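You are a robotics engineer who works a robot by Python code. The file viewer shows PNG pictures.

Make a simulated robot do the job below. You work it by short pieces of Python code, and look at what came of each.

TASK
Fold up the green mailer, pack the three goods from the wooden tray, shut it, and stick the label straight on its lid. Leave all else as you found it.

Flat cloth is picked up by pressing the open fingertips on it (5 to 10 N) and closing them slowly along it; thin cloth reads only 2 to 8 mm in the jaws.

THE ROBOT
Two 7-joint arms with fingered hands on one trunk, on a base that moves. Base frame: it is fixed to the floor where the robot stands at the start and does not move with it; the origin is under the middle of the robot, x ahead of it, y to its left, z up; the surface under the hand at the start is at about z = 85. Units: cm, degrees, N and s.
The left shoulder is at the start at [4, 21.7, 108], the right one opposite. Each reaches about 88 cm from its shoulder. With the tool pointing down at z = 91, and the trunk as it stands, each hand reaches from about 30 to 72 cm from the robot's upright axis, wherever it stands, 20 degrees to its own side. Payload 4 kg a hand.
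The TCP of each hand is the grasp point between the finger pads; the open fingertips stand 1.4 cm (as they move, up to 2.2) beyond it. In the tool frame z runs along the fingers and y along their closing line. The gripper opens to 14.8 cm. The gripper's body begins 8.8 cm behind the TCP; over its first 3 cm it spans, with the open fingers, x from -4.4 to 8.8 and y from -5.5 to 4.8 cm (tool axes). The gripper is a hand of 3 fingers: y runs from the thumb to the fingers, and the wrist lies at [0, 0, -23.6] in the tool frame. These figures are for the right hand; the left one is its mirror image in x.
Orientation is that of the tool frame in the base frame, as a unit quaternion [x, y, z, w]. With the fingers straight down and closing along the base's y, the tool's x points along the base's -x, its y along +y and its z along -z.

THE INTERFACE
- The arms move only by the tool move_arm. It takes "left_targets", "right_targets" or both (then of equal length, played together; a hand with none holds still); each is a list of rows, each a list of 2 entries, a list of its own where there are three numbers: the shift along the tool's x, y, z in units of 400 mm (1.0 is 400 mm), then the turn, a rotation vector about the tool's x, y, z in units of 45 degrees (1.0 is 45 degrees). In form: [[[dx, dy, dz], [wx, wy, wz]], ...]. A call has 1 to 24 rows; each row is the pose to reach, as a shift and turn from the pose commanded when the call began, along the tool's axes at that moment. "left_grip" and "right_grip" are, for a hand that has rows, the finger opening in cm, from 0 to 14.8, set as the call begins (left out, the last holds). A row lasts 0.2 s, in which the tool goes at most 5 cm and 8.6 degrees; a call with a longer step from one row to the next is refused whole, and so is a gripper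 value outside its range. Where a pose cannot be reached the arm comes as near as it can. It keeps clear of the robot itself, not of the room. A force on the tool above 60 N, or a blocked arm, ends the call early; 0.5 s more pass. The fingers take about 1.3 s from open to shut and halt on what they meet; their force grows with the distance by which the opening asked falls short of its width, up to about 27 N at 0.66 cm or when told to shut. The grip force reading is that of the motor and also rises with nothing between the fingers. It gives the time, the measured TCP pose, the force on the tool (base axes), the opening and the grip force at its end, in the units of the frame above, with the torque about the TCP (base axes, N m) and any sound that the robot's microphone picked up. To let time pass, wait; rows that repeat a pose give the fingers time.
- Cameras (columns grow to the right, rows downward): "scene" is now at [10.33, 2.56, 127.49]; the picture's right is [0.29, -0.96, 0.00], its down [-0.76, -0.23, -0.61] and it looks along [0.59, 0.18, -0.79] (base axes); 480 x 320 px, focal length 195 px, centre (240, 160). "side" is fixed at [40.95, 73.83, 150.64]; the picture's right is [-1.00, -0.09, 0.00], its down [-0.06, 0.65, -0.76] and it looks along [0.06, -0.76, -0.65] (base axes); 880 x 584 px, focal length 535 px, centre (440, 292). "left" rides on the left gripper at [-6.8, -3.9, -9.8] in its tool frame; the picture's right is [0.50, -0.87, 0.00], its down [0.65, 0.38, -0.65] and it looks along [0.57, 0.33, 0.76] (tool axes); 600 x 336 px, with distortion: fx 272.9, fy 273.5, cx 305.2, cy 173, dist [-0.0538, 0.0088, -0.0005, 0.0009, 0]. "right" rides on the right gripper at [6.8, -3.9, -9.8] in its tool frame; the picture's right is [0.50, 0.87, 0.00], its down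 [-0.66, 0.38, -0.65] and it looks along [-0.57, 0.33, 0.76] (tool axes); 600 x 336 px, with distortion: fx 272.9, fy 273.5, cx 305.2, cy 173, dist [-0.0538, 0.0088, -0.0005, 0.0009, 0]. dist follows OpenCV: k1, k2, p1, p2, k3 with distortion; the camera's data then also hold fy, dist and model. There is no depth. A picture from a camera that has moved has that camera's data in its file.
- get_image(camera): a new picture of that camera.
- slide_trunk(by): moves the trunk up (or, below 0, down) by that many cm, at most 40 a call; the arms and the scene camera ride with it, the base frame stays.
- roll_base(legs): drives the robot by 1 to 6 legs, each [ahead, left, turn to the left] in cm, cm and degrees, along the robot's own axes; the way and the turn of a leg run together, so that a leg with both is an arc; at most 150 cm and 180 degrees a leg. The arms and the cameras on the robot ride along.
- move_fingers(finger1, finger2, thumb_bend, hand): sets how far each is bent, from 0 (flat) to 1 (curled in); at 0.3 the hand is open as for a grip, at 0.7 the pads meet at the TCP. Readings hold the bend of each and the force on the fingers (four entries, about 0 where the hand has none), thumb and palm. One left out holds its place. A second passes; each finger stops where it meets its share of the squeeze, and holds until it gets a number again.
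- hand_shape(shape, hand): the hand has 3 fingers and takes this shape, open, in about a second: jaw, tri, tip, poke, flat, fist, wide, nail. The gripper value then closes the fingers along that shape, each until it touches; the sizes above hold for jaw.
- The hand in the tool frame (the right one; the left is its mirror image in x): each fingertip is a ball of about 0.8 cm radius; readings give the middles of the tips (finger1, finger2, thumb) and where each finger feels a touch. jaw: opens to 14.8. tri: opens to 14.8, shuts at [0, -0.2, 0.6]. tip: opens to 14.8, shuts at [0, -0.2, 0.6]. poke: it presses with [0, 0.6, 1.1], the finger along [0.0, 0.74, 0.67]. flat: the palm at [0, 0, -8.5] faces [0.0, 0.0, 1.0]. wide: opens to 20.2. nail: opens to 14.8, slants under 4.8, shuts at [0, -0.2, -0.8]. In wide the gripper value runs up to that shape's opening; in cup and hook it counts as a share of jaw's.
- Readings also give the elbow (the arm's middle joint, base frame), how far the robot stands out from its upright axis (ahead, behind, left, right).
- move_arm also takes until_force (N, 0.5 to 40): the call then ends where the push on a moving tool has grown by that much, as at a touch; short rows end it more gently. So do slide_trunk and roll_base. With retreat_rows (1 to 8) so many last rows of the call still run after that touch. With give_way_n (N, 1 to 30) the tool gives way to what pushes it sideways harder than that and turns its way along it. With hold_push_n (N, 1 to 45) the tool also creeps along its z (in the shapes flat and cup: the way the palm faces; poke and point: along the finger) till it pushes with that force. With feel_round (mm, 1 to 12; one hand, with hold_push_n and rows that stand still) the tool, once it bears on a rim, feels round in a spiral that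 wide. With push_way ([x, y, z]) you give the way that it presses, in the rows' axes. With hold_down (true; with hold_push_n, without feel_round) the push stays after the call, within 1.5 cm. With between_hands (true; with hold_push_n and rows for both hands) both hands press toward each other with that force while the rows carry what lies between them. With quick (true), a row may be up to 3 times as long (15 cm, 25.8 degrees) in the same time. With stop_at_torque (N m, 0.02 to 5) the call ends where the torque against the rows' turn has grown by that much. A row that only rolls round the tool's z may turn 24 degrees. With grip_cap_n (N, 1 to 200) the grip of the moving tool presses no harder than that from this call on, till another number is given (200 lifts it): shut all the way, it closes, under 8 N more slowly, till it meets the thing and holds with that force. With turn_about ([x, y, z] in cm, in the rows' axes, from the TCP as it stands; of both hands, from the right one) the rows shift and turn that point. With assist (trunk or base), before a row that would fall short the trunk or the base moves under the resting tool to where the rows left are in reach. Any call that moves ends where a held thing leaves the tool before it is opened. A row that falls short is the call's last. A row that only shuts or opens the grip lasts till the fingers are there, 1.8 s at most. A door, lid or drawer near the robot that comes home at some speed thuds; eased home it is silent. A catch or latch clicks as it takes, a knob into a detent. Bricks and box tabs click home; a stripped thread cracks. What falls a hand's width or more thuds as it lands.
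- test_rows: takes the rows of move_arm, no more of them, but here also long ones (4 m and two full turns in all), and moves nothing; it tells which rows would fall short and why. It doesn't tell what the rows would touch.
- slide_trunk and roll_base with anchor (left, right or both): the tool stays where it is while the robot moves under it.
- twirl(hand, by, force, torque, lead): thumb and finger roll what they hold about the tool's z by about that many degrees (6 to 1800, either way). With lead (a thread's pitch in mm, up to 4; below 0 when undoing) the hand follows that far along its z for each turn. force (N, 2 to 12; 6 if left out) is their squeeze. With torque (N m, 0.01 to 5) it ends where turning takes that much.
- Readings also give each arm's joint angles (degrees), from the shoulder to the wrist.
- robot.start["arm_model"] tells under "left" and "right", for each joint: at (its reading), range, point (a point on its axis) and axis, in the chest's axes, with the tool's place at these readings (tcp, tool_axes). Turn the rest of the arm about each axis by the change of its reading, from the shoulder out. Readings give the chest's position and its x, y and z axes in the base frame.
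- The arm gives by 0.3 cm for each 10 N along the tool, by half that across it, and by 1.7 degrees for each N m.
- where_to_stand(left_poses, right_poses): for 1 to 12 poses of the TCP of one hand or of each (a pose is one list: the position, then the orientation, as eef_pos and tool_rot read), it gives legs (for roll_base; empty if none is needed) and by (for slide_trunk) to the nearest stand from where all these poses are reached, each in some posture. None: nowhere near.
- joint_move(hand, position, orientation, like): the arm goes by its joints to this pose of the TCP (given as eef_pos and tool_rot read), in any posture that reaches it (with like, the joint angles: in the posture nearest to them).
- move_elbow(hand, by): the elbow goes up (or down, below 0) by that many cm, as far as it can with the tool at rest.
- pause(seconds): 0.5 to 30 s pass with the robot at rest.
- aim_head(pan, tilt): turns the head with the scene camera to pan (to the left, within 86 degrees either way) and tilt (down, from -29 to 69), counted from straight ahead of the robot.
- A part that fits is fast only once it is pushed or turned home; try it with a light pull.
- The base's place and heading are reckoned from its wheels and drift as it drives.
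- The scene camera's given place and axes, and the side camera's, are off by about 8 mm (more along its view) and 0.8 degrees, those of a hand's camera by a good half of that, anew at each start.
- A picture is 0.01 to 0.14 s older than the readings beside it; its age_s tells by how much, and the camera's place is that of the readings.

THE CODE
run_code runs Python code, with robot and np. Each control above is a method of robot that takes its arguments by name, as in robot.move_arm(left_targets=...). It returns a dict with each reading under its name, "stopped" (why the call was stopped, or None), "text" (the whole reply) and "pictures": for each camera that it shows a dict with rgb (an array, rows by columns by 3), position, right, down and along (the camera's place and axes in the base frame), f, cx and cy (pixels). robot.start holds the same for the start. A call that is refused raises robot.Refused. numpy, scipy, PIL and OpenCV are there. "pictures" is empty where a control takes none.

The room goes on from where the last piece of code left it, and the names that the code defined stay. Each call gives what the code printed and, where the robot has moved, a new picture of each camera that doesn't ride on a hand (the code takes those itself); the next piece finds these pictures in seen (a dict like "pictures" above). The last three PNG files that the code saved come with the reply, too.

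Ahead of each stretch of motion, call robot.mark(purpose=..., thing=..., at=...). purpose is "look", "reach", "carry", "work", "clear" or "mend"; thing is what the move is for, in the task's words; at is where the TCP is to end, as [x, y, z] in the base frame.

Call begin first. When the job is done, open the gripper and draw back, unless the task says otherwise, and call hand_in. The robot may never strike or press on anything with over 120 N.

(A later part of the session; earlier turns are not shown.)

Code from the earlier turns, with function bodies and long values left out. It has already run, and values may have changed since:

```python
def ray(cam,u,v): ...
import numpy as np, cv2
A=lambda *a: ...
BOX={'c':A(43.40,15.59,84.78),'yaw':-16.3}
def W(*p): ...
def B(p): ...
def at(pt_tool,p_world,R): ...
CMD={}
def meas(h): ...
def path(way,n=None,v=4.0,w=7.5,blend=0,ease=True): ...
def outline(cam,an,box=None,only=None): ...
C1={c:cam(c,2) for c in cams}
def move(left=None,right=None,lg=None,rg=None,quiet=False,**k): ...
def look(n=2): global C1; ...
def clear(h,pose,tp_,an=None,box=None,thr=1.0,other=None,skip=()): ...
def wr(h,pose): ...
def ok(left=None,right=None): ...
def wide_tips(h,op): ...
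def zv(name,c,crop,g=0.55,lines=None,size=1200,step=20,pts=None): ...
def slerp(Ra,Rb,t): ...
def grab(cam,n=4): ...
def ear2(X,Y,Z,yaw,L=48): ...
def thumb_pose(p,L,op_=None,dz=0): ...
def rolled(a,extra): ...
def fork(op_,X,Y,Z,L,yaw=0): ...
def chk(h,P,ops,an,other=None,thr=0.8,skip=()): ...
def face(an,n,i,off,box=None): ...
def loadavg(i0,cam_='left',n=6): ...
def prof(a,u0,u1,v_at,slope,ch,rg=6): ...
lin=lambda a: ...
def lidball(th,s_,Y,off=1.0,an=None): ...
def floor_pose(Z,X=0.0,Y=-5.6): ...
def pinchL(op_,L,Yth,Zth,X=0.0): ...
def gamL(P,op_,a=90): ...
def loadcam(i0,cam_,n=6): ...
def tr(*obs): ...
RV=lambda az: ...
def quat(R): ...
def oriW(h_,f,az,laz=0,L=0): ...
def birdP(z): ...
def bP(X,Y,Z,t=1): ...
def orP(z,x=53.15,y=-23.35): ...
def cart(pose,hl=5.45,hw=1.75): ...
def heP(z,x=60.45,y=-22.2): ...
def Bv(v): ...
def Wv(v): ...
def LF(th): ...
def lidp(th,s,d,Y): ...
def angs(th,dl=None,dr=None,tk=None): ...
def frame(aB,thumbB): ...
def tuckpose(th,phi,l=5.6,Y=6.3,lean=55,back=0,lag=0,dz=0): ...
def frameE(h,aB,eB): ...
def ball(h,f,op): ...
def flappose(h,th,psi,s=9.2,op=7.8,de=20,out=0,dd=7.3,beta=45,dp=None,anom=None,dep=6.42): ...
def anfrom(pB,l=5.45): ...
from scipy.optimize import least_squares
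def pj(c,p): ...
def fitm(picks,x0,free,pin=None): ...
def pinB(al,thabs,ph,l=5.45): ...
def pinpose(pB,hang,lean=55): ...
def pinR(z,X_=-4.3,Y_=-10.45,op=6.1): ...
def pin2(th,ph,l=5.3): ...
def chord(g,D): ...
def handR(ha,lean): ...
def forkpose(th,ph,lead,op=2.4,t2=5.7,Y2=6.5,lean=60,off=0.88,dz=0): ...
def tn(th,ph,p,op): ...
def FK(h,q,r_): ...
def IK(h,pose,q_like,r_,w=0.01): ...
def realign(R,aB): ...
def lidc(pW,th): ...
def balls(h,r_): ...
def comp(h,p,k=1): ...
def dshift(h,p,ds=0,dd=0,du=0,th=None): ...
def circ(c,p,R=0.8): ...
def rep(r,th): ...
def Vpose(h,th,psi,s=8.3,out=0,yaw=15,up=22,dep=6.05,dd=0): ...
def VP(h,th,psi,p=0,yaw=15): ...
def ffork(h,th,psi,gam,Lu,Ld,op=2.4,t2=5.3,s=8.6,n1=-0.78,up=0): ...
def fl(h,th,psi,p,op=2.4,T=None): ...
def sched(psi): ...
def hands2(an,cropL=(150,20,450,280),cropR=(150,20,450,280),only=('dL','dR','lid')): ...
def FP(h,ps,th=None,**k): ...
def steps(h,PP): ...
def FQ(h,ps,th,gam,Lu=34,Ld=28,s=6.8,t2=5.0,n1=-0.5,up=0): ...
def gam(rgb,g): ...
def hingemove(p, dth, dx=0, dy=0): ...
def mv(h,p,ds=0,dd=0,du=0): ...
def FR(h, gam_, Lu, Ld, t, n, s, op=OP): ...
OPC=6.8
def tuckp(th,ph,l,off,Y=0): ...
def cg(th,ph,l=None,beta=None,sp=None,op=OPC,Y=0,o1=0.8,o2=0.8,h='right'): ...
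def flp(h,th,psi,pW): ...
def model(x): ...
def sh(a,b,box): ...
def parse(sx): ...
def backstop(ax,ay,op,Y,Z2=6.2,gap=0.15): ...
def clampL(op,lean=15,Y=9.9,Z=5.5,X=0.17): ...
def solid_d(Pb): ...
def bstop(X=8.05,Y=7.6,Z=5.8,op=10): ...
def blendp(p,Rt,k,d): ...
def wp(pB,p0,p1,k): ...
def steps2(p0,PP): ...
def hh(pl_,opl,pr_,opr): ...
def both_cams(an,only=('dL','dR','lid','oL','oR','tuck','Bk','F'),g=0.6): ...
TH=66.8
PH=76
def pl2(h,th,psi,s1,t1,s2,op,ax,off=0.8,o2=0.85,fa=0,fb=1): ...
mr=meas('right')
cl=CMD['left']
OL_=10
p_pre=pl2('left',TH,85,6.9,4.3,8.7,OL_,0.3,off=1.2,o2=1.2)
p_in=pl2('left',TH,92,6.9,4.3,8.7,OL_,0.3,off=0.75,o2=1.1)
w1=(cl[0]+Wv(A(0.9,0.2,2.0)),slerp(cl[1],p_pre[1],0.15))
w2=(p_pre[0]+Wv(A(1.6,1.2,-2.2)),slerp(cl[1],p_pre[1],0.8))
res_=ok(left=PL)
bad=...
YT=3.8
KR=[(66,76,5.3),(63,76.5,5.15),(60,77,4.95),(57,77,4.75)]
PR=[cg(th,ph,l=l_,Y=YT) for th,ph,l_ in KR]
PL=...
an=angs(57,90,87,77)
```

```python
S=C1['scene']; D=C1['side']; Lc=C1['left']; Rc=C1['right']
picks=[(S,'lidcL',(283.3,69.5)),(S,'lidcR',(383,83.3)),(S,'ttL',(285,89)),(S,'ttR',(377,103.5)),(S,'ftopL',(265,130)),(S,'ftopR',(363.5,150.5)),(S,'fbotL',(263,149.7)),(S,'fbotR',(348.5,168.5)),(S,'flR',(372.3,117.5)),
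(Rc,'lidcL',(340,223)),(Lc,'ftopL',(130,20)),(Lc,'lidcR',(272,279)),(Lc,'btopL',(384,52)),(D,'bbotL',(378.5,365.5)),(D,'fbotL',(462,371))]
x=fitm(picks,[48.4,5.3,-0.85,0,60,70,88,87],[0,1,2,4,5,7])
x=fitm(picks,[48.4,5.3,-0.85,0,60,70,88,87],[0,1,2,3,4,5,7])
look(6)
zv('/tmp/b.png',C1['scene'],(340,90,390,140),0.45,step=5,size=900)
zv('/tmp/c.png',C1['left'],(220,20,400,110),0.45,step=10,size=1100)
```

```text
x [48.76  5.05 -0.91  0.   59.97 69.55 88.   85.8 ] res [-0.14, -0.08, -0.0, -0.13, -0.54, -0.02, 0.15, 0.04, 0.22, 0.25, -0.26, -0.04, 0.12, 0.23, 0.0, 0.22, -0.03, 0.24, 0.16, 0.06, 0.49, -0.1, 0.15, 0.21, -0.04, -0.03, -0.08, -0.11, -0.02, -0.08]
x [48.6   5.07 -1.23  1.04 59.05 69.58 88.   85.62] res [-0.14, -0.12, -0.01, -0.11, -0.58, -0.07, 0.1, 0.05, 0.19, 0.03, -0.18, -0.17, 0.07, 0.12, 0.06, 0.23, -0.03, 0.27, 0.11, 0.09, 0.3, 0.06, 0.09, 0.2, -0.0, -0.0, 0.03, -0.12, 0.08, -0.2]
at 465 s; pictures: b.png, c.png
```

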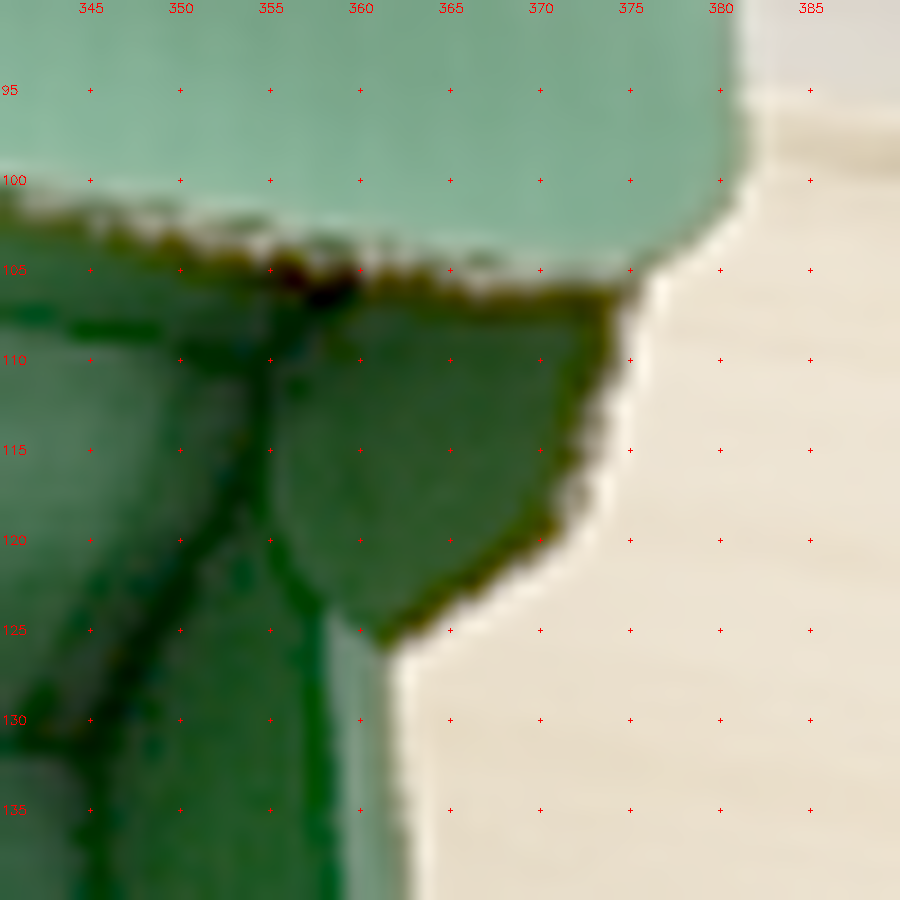

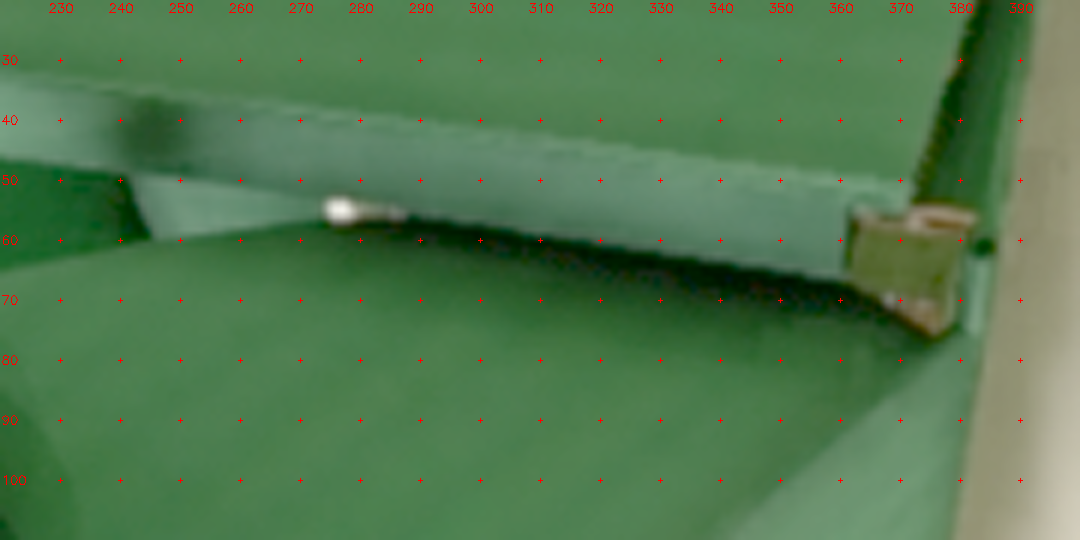

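```python
BOX['c']=A(48.7,5.05,85); BOX['yaw']=-1.0; TH=60; PH=69.5
YT=4.0
KR=[(60,73,4.6),(58.5,75.5,4.7),(56.5,76.5,4.65),(54,77,4.5),(51,77,4.2)]
PR=[cg(th,ph,l=l_,Y=YT) for th,ph,l_ in KR]
PL=[pl2('left',th,90.5,6.9,4.2,s2,10,0.33,off=0.78,o2=1.25) for (th,_,_),s2 in zip(KR,(6.2,5.9,5.5,5.1,4.7))]
print(steps('left',PL),steps('right',PR),[ (hh(a_,10,b_,OPC),round(wr('left',a_),1)) for a_,b_ in zip(PL,PR)])
print(clear('left',PL[-1],wide_tips('left',10),angs(51,90,87,77),thr=0.8))
res_=ok(PL,PR); print(res_)
if res_=='OK':
    robot.mark(purpose='work',thing='lid of the mailer',at=[float(v) for v in PR[-1][0]])
    r=move(PL,PR,until_force=11)
    look()
    an=angs(51,90,87,77)
    both_cams(an).save('/tmp/h.png')
    zv('/tmp/a.png',C1['scene'],(250,45,400,175),0.6,step=10,size=1050,lines=outline(C1['scene'],an,only=['lid','dL','dR','F','oL','oR','tuck']))
```

```text
[(0.48, 3.2), (0.26, 0.9), (0.35, 1.3), (0.4, 1.1), (0.45, 1.1)] [(0.9, 8.0), (0.44, 4.3), (0.47, 1.8), (0.55, 0.5), (0.63, 1.2)] [(0.1, np.float64(63.1)), (0.6, np.float64(63.0)), (0.9, np.float64(62.9)), (1.2, np.float64(62.7)), (1.2, np.float64(62.5))]
f0_tip/dL -0.1 f0_dist/dL 0.2 f1_tip/lid 0.5
OK
t 467.4 stopped: None
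  left tcpB [ 4.71  7.98 10.42] F_B [0.56 2.41 0.7 ] open 9.99 gf 0.1 ff [1.1, 0.1, 0.0, 0.1, 0.0, 0.1] q [103.3, 11.3, -104.2, 45.3, -79.7, 116.0, 26.9]
     tipsB [[-0.46, 10.49, 10.57], [5.12, 2.45, 12.29], [8.91, 10.15, 6.99]]
  right tcpB [-0.86  3.91 17.17] F_B [-0.41  0.29  1.6 ] open 6.84 gf 0.1 ff [2.2, 0.2, 0.0, 0.0, 0.0, 0.0] q [107.1, 7.3, -81.3, 70.6, -125.1, 135.3, 77.5]
     tipsB [[-5.02, 3.93, 16.88], [1.27, 7.59, 16.46], [1.16, 0.28, 16.45]]
  + left_touch : [[-4.54, 3.2, 0.91], None, None]
  + right_touch : [[3.8, 1.84, 1.47], None, None]
  + left joints allow a turn about the tool's z of : [190.0, -150.0]
  + right joints allow a turn about the tool's z of : [110.0, -250.0]
   left err [-0.18 -0.11  0.04] 0.4 elbow [36.1, 35.23, 114.42]
   right err [ 0.01 -0.09  0.01] 0.4 elbow [35.13, -14.27, 117.81]
at 467 s; pictures: scene, side, h.png, a.png
```

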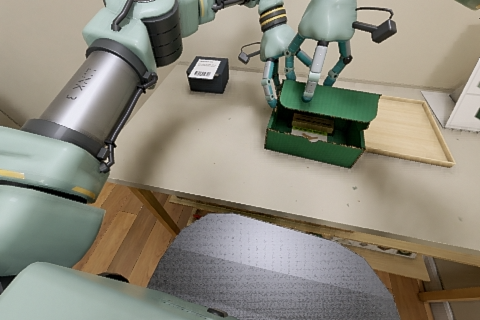

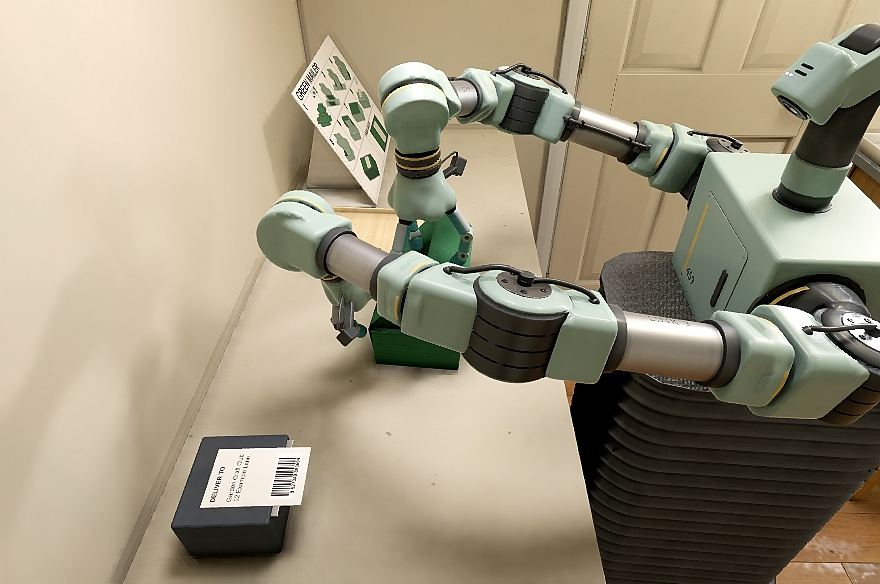

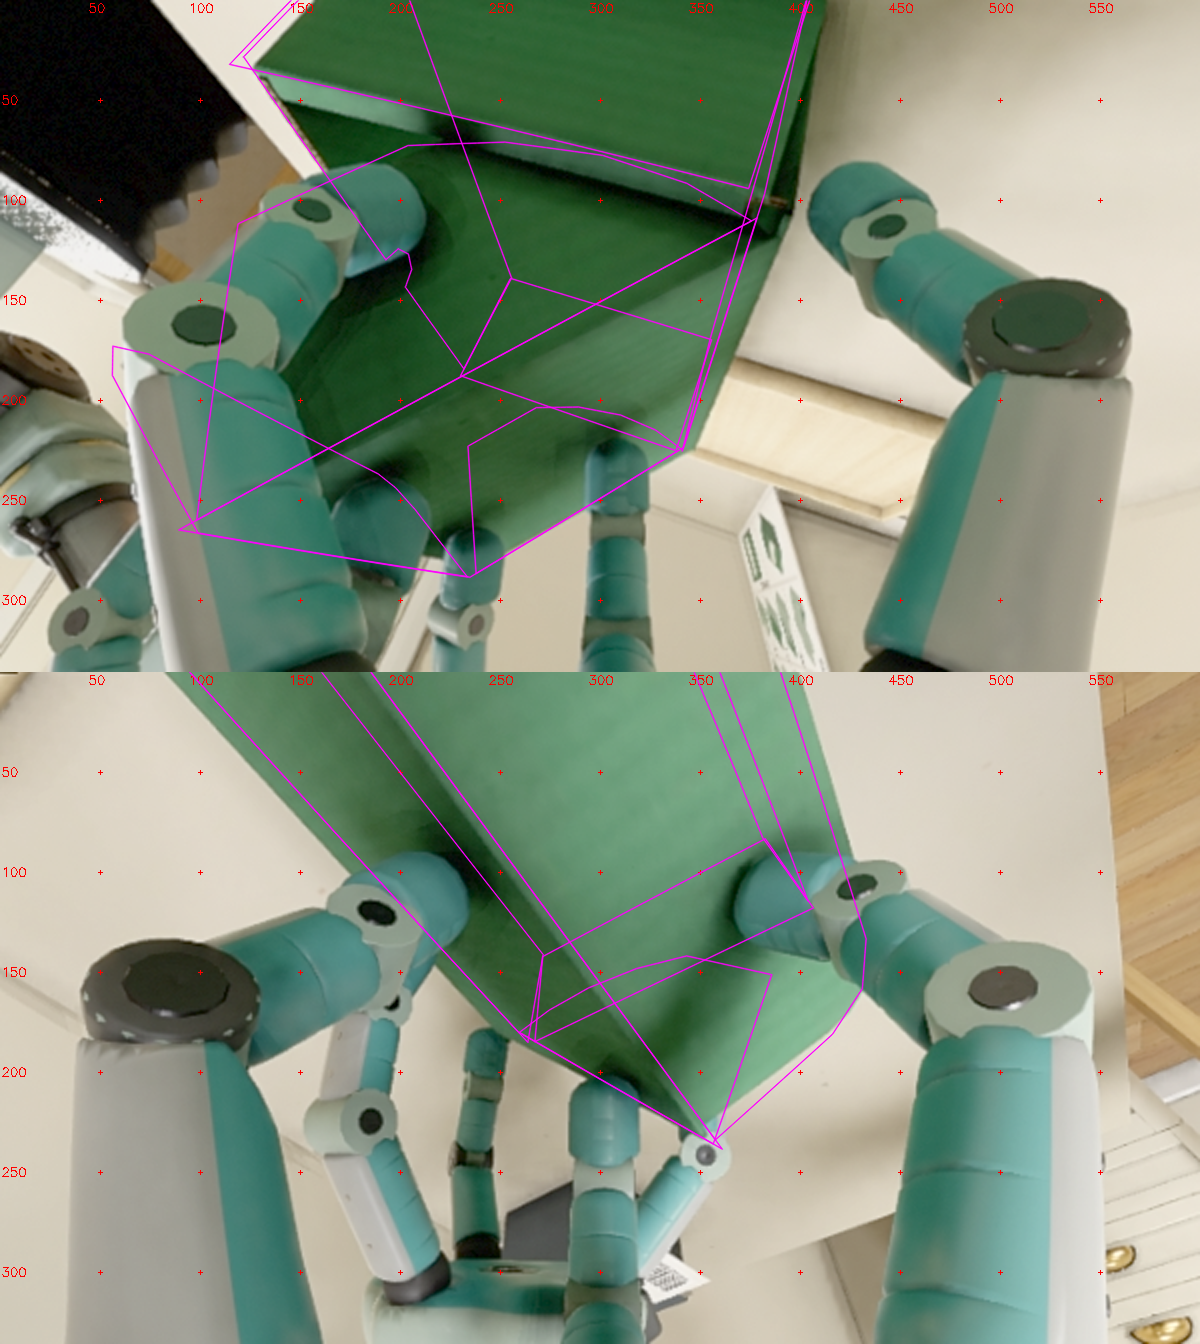

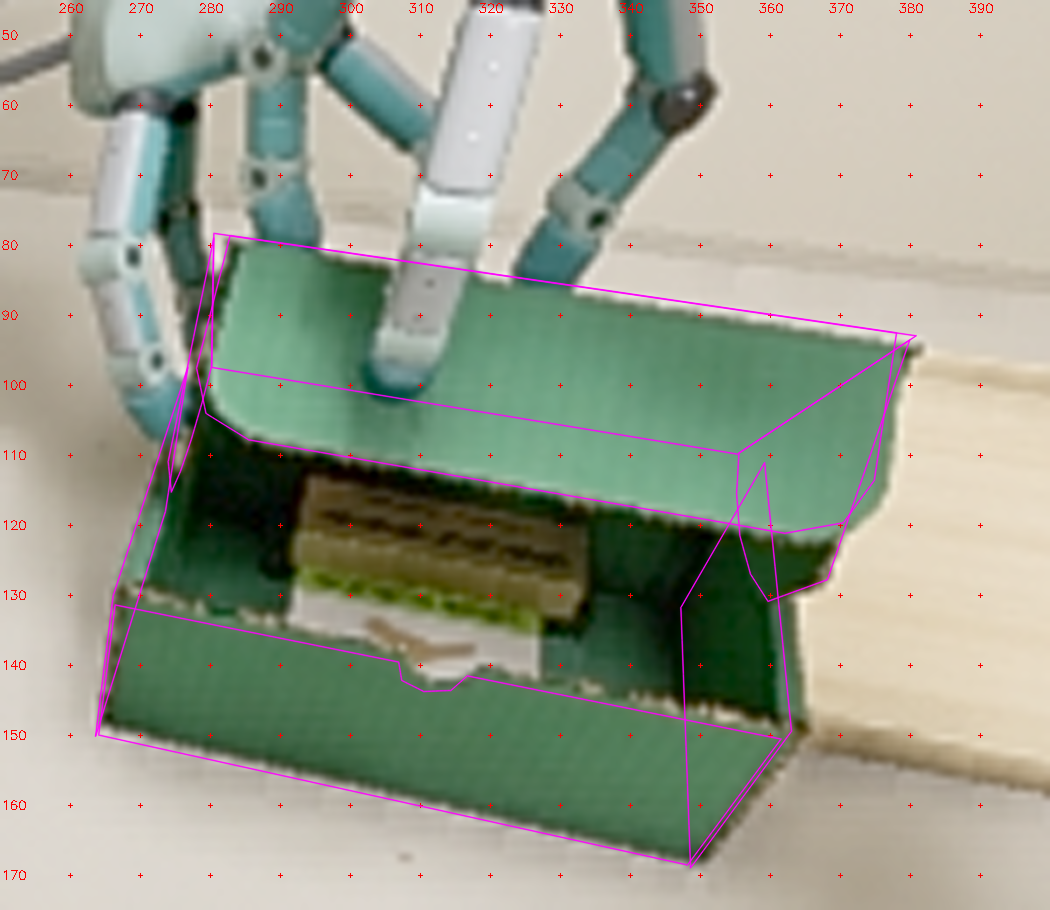

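```python
S=C1['scene']; D=C1['side']; Lc=C1['left']; Rc=C1['right']
picks=[(S,'lidcL',(282.5,80)),(S,'lidcR',(381.7,94.3)),(S,'ftopL',(266.7,129)),(S,'ftopR',(365.5,149.3)),(S,'fbotL',(264.5,148.5)),(S,'fbotR',(350,168)),(S,'ttL',(281.5,103.5)),(S,'ttR',(373,118.5)),
(Rc,'lidcL',(352,229)),(Lc,'ftopL',(126,33)),(Lc,'btopL',(395,104)),(D,'bbotL',(376.5,364)),(D,'fbotL',(459.5,369))]
x=fitm(picks,[48.9,4.8,-0.85,0,50,76,88,87],[0,1,2,4,5])
x2=fitm(picks,[48.9,4.8,-0.85,0,50,76,88,87],[0,1,2,3,4,5])
BOX['c']=A((x[0]+x2[0])/2,x[1],85); BOX['yaw']=(x[2]+x2[2])/2; TH=x[4]; PH=x[5]
an=angs(TH,88,88,PH); mr=meas('right'); cl=CMD['left']
pb=bstop(X=7.95)
w1=(cl[0]+Wv(A(0.9,1.8,0.0)),slerp(cl[1],pb[1],0.25)); w2=(pb[0]+Wv(A(1.0,0.0,2.2)),slerp(cl[1],pb[1],0.85))
PL=path([cl,w1,w2,pb],n=6,blend=1.2)
print(steps('left',PL),ok(left=PL))
for p in PL: print(B(p[0]).round(1),round(wr('left',p),1),hh(p,10,mr,OPC),clear('left',p,wide_tips('left',10),an,thr=0.7))
print([lidc(b,TH).round(2) for b in balls('right',r)])
```

```text
x [49.24  4.69 -1.08  0.   48.73 67.69 88.   87.  ] res [-0.12, -0.1, -0.0, 0.01, 0.24, 0.21, -0.41, -0.04, 0.15, 0.25, -0.05, 0.04, -0.07, -0.06, 0.08, 0.13, 0.15, 0.13, 0.3, 0.07, -0.21, -0.2, -0.19, -0.18, -0.11, -0.04]
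x [49.08  4.7  -1.44  0.99 47.78 67.27 88.   87.  ] res [-0.14, -0.12, -0.02, 0.06, 0.21, -0.01, -0.34, -0.15, 0.09, 0.14, 0.0, 0.07, -0.13, -0.12, 0.05, 0.14, 0.13, 0.16, 0.11, 0.21, -0.18, -0.17, -0.09, -0.19, -0.02, -0.16]
[(0.89, 2.5), (1.44, 4.6), (1.43, 4.6), (1.44, 4.6), (1.77, 4.5), (1.34, 1.9)] OK
[ 4.8  9.3 10.4] 62.5 1.7 f0_tip/dL 0.7 f1_tip/lid 0.7
[ 5.4 10.5 10. ] 62.4 2.7 
[ 5.9 11.4  9. ] 62.1 3.5 
[ 6.3 12.3  7.9] 61.8 4.3 f1_tip/lid 0.7
[ 6.2 12.9  6.3] 61.0 4.7 f1_tip/Bk 0.2 f1_tip/lid 0.2 f1_dist/Bk 0.4 f1_dist/lid 0.4
[ 5.6 12.9  5.1] 60.1 4.6 f1_tip/Bk -0.1 f1_dist/Bk 0.0 f1_dist/lid 0.4
[array([15.24,  3.56,  4.26]), array([10.78, -0.89,  7.94]), array([10.83, -0.83,  0.64])]
at 467 s; pictures: scene, side
```

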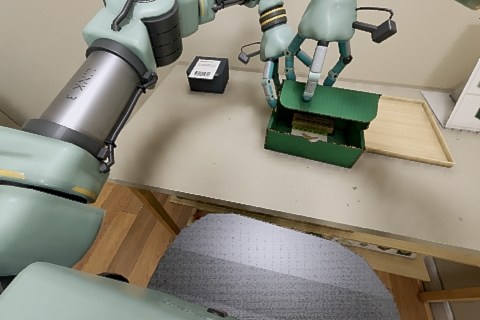

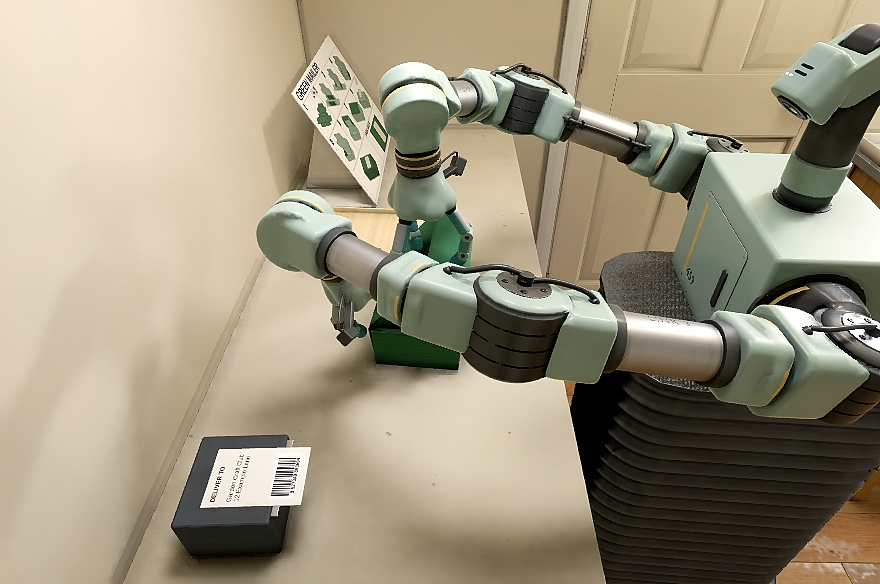

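```python
robot.mark(purpose='reach',thing='back wall of the mailer (to steady it)',at=[float(v) for v in pb[0]])
r=move(PL,None,quiet=True); print(r['stopped'],r['left_finger forces'],r['right_finger forces'])
YT=4.25
KR=[(47,77,4.1),(44.5,84,4.15),(42,90,4.2),(39.5,96,4.3),(37,101,4.35),(34.5,105,4.4),(33,107,4.4)]
PR=[cg(th,ph,l=l_,Y=YT) for th,ph,l_ in KR]
res_=ok(right=PR); print(steps('right',PR),res_)
if res_=='OK' and all(s[1]<8.55 for s in steps('right',PR)) and r['stopped'] is None:
    robot.mark(purpose='work',thing='tuck of the mailer lid',at=[float(v) for v in PR[-1][0]])
    r=move(None,PR,until_force=12)
    print(r['left_finger forces'],[lidc(b,33).round(2) for b in balls('right',r)])
    look()
    an=angs(33,88,88,104)
    both_cams(an).save('/tmp/h.png')
    zv('/tmp/a.png',C1['scene'],(250,65,400,185),0.6,step=10,size=1050,lines=outline(C1['scene'],an,only=['lid','F','oL','oR','tuck']))
```

```text
None [0.0, 1.1, 0.0, 0.0, 0.0, 0.0] [2.1, 0.1, 0.0, 0.1, 0.0, 0.0]
[(0.64, 2.7), (0.71, 5.6), (0.67, 4.8), (0.67, 5.0), (0.63, 3.5), (0.59, 3.1), (0.33, 1.2)] OK
t 471.7 stopped: None
  right tcpB [-2.21  4.31 12.93] F_B [-4.2   0.11  3.  ] open 6.77 gf 0.0 ff [4.5, 0.1, 0.0, 0.0, 0.1, 0.0] q [101.3, 13.4, -79.1, 104.1, -143.6, 125.7, 105.6]
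     tipsB [[-5.82, 4.34, 10.69], [0.02, 7.98, 13.23], [-0.08, 0.67, 13.15]]
  + left_touch : [None, [4.64, 3.21, 0.56], None]
  + right_touch : [[3.34, 1.83, 1.09], None, None]
  + right joints allow a turn about the tool's z of : [80.0, -300.0]
   right err [-0.03  0.06 -0.1 ] 0.6 elbow [35.66, -18.09, 114.21]
[0.0, 3.7, 0.0, 0.0, 0.0, 0.0] [array([12.44,  4.56,  4.34]), array([ 8.92, -0.75,  7.98]), array([ 8.96, -0.62,  0.68])]
at 472 s; pictures: scene, side, h.png, a.png
```

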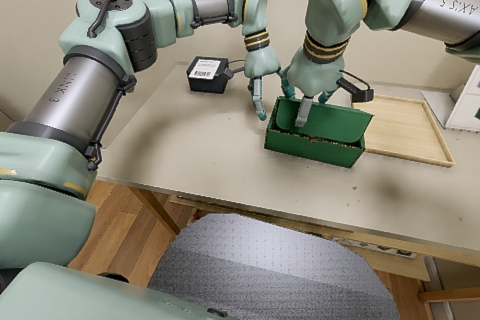

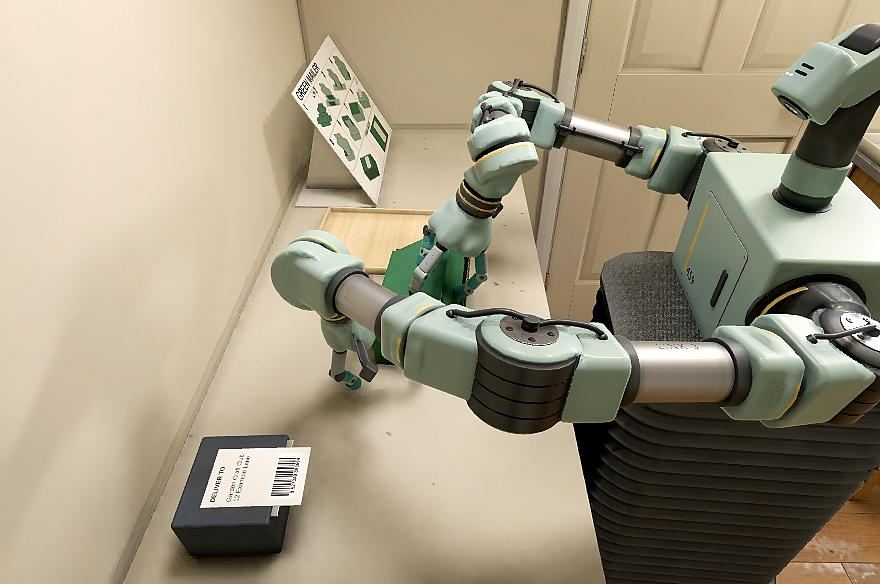

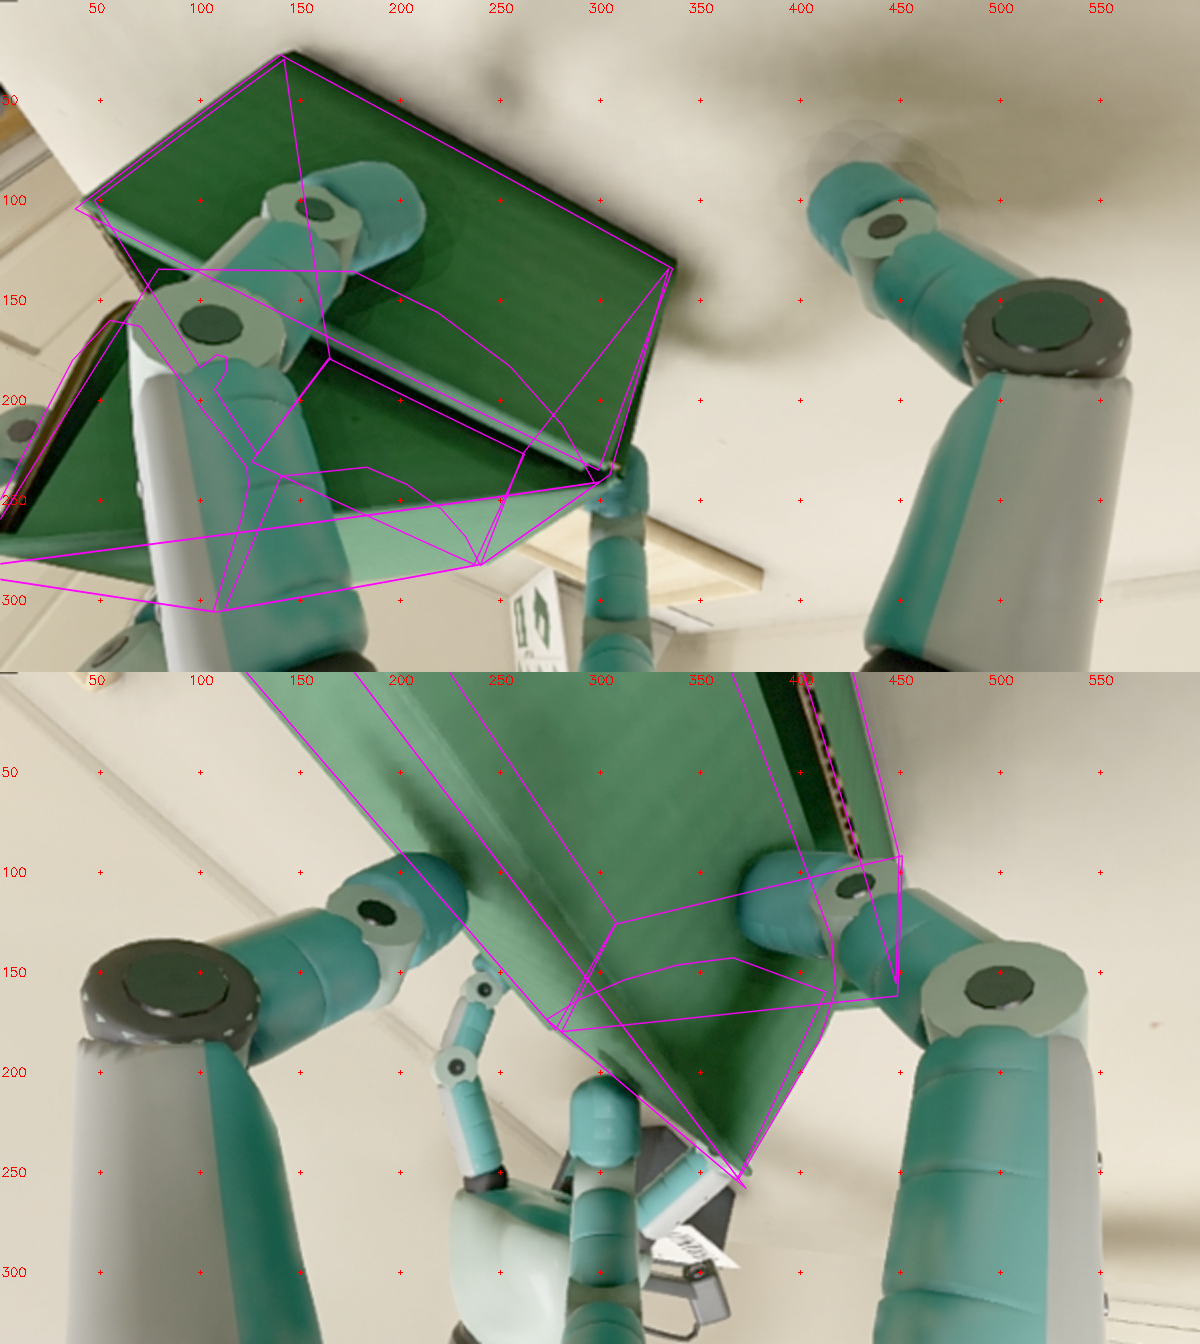

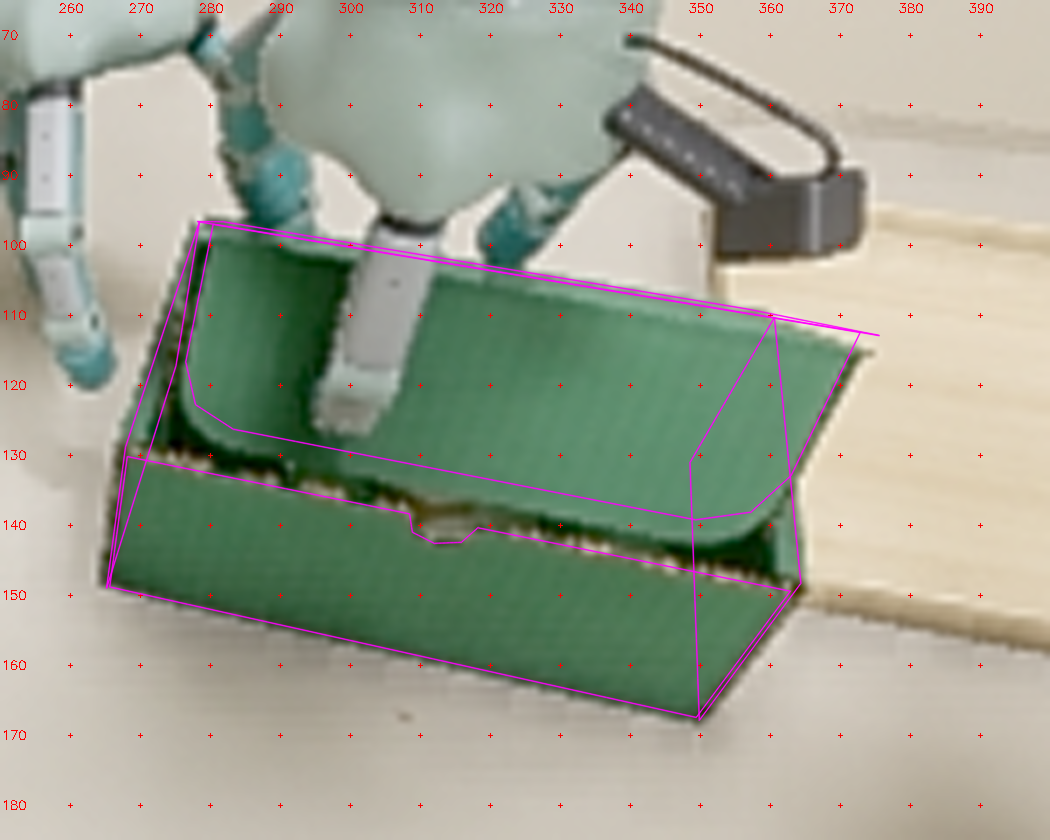

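```python
S=C1['scene']; Lc=C1['left']; Rc=C1['right']
zv('/tmp/a.png',Rc,(340,0,470,130),0.45,step=10,size=1000)
zv('/tmp/b.png',Lc,(0,80,130,290),0.45,step=10,size=1000)
def linedist(c,uv,p0,p1):
    o=A(*c['position']); d=ray(c,*uv); d=d[1] if isinstance(d,tuple) else d
    n=np.cross(d,p1-p0); return float((p0-o)@n/np.linalg.norm(n))
def fit2(obs,z0):
    def f(z):
        th,ph,dx=z; o=[]
        for c,n,uv in obs:
            if n=='tip': p0,p1=tuckp(th,ph,6.55,0.15,-5),tuckp(th,ph,6.55,0.15,5)
            elif n=='edge': p0,p1=lidp(th,13,0,-5),lidp(th,13,0,5)
            elif n=='lidL': p0,p1=lidp(th,0,-0.1,9.95),lidp(th,13,-0.1,9.95)
            elif n=='ftop': p0,p1=A(-6.8,-5,7.15),A(-6.8,5,7.15)
            o.append(linedist(c,uv,W(*(p0+A(dx,0,0))),W(*(p1+A(dx,0,0)))))
        return np.array(o)
    s=least_squares(f,z0); print(s.x.round(2),s.fun.round(2),'tip',tuckp(s.x[0],s.x[1],6.55,0.15)[[0,2]].round(2)); return s.x
z=fit2([(S,'edge',(277.5,97)),(S,'edge',(374.7,115.2)),(S,'tip',(290,130.7)),(S,'tip',(345,141.7)),(Rc,'tip',(377.5,0)),(Rc,'tip',(403,86)),(Rc,'ftop',(402,5)),(Rc,'ftop',(426,85)),(Lc,'lidL',(100,259)),(Lc,'lidL',(5,268)),(S,'ftop',(280,132.3)),(S,'ftop',(350,146.3))],[31,103,0])
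```

```text
[ 30.69 102.31   0.06] [-0.39 -0.03  0.19  0.2   0.01 -0.2   0.05  0.02 -0.13 -0.1   0.   -0.04] tip [-6.19  7.97]
at 472 s; pictures: a.png, b.png
```

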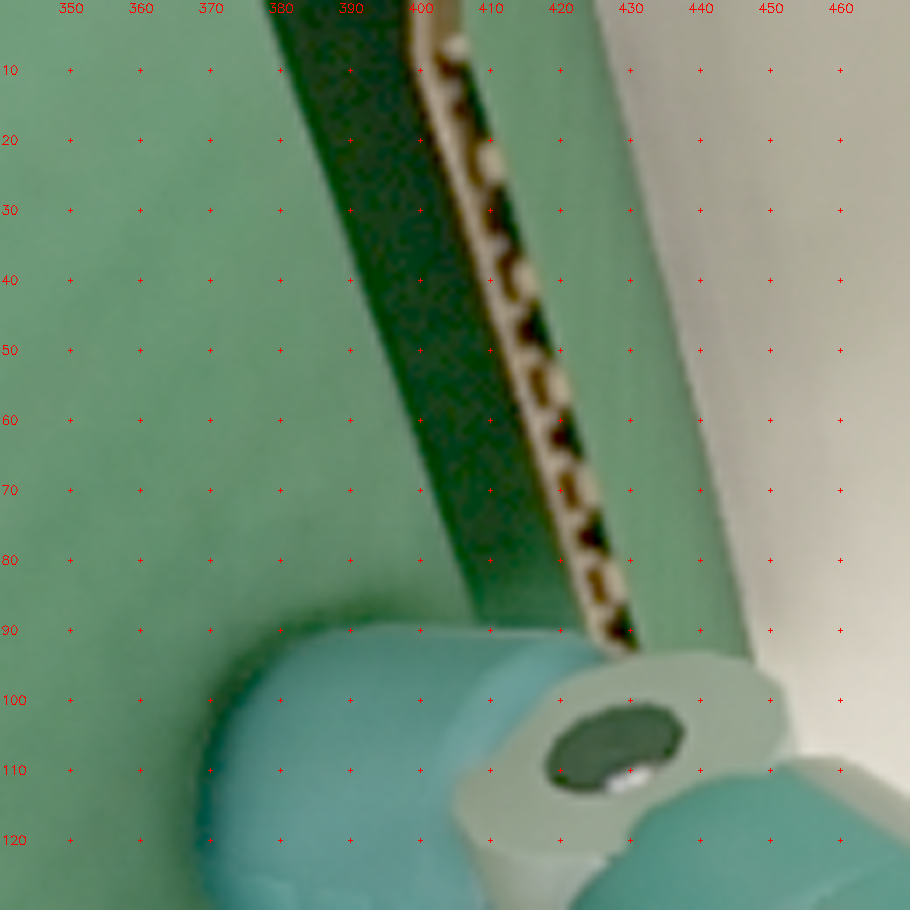

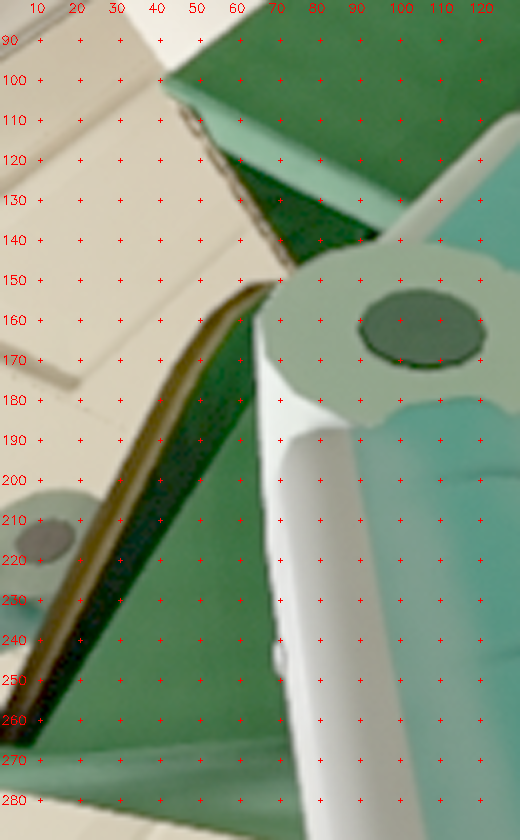

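```python
def lidpress(th,sp,beta,Y=YT,op=OPC,o2=0.8,h='right'):
    Lg=1.5*(op/2+0.8); b=np.radians(beta); u=A(-np.cos(b),0,np.sin(b)); a=A(np.sin(b),0,np.cos(b))
    p=lidp(th,sp,-o2,Y)+u*Lg
    z=-Wv(a); f=A(*wide_tips(h,op)[0]); an_=np.arctan2(f[1],f[0]); U_=Wv(u); V_=np.cross(z,U_)
    xx=np.cos(an_)*U_-np.sin(an_)*V_; R=np.c_[xx,np.cross(z,xx),z]
    return at(ball(h,0,op),W(*p),R)
PR1=[cg(th,107,l=4.4,Y=YT) for th in (31,28.5,26,24.5)]; print(cg.info)
res_=ok(right=PR1); print(res_,clear('right',PR1[-1],wide_tips('right',OPC),angs(23,88,88,102),thr=0.8))
if res_=='OK':
    robot.mark(purpose='work',thing='tuck of the mailer lid',at=[float(v) for v in PR1[-1][0]])
    r=move(None,PR1,until_force=8)
    print(r['left_finger forces'])
    look()
    an=angs(23,88,88,102)
    both_cams(an).save('/tmp/h.png')
    zv('/tmp/a.png',C1['scene'],(250,65,400,185),0.6,step=10,size=1050)
```

```text
(4.4, -31.8, [8.98, -0.8, 4.25])
OK f0_tip/tuck -0.3 f0_dist/tuck 0.2 f2_tip/lid 0.2 f1_tip/lid 0.2 f2_dist/lid 0.6 f1_dist/lid 0.6
t 473.2 stopped: None
  right tcpB [-3.04  4.29 11.38] F_B [-2.8  -0.06  1.9 ] open 6.79 gf 0.0 ff [3.3, 0.0, 0.0, 0.0, 0.0, 0.1] q [102.8, 14.2, -85.3, 113.9, -148.3, 120.9, 117.7]
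     tipsB [[-6.3, 4.31, 8.73], [-0.87, 7.96, 12.02], [-0.98, 0.65, 11.92]]
  + left_touch : [None, [4.5, 3.29, 0.72], None]
  + right_touch : [[3.17, 1.81, 0.96], None, None]
  + right joints allow a turn about the tool's z of : [70.0, -320.0]
   right err [-0.15  0.04 -0.21] 0.4 elbow [35.7, -18.85, 115.06]
[0.1, 3.5, 0.1, 0.1, 0.0, 0.0]
at 473 s; pictures: scene, side, h.png, a.png
```

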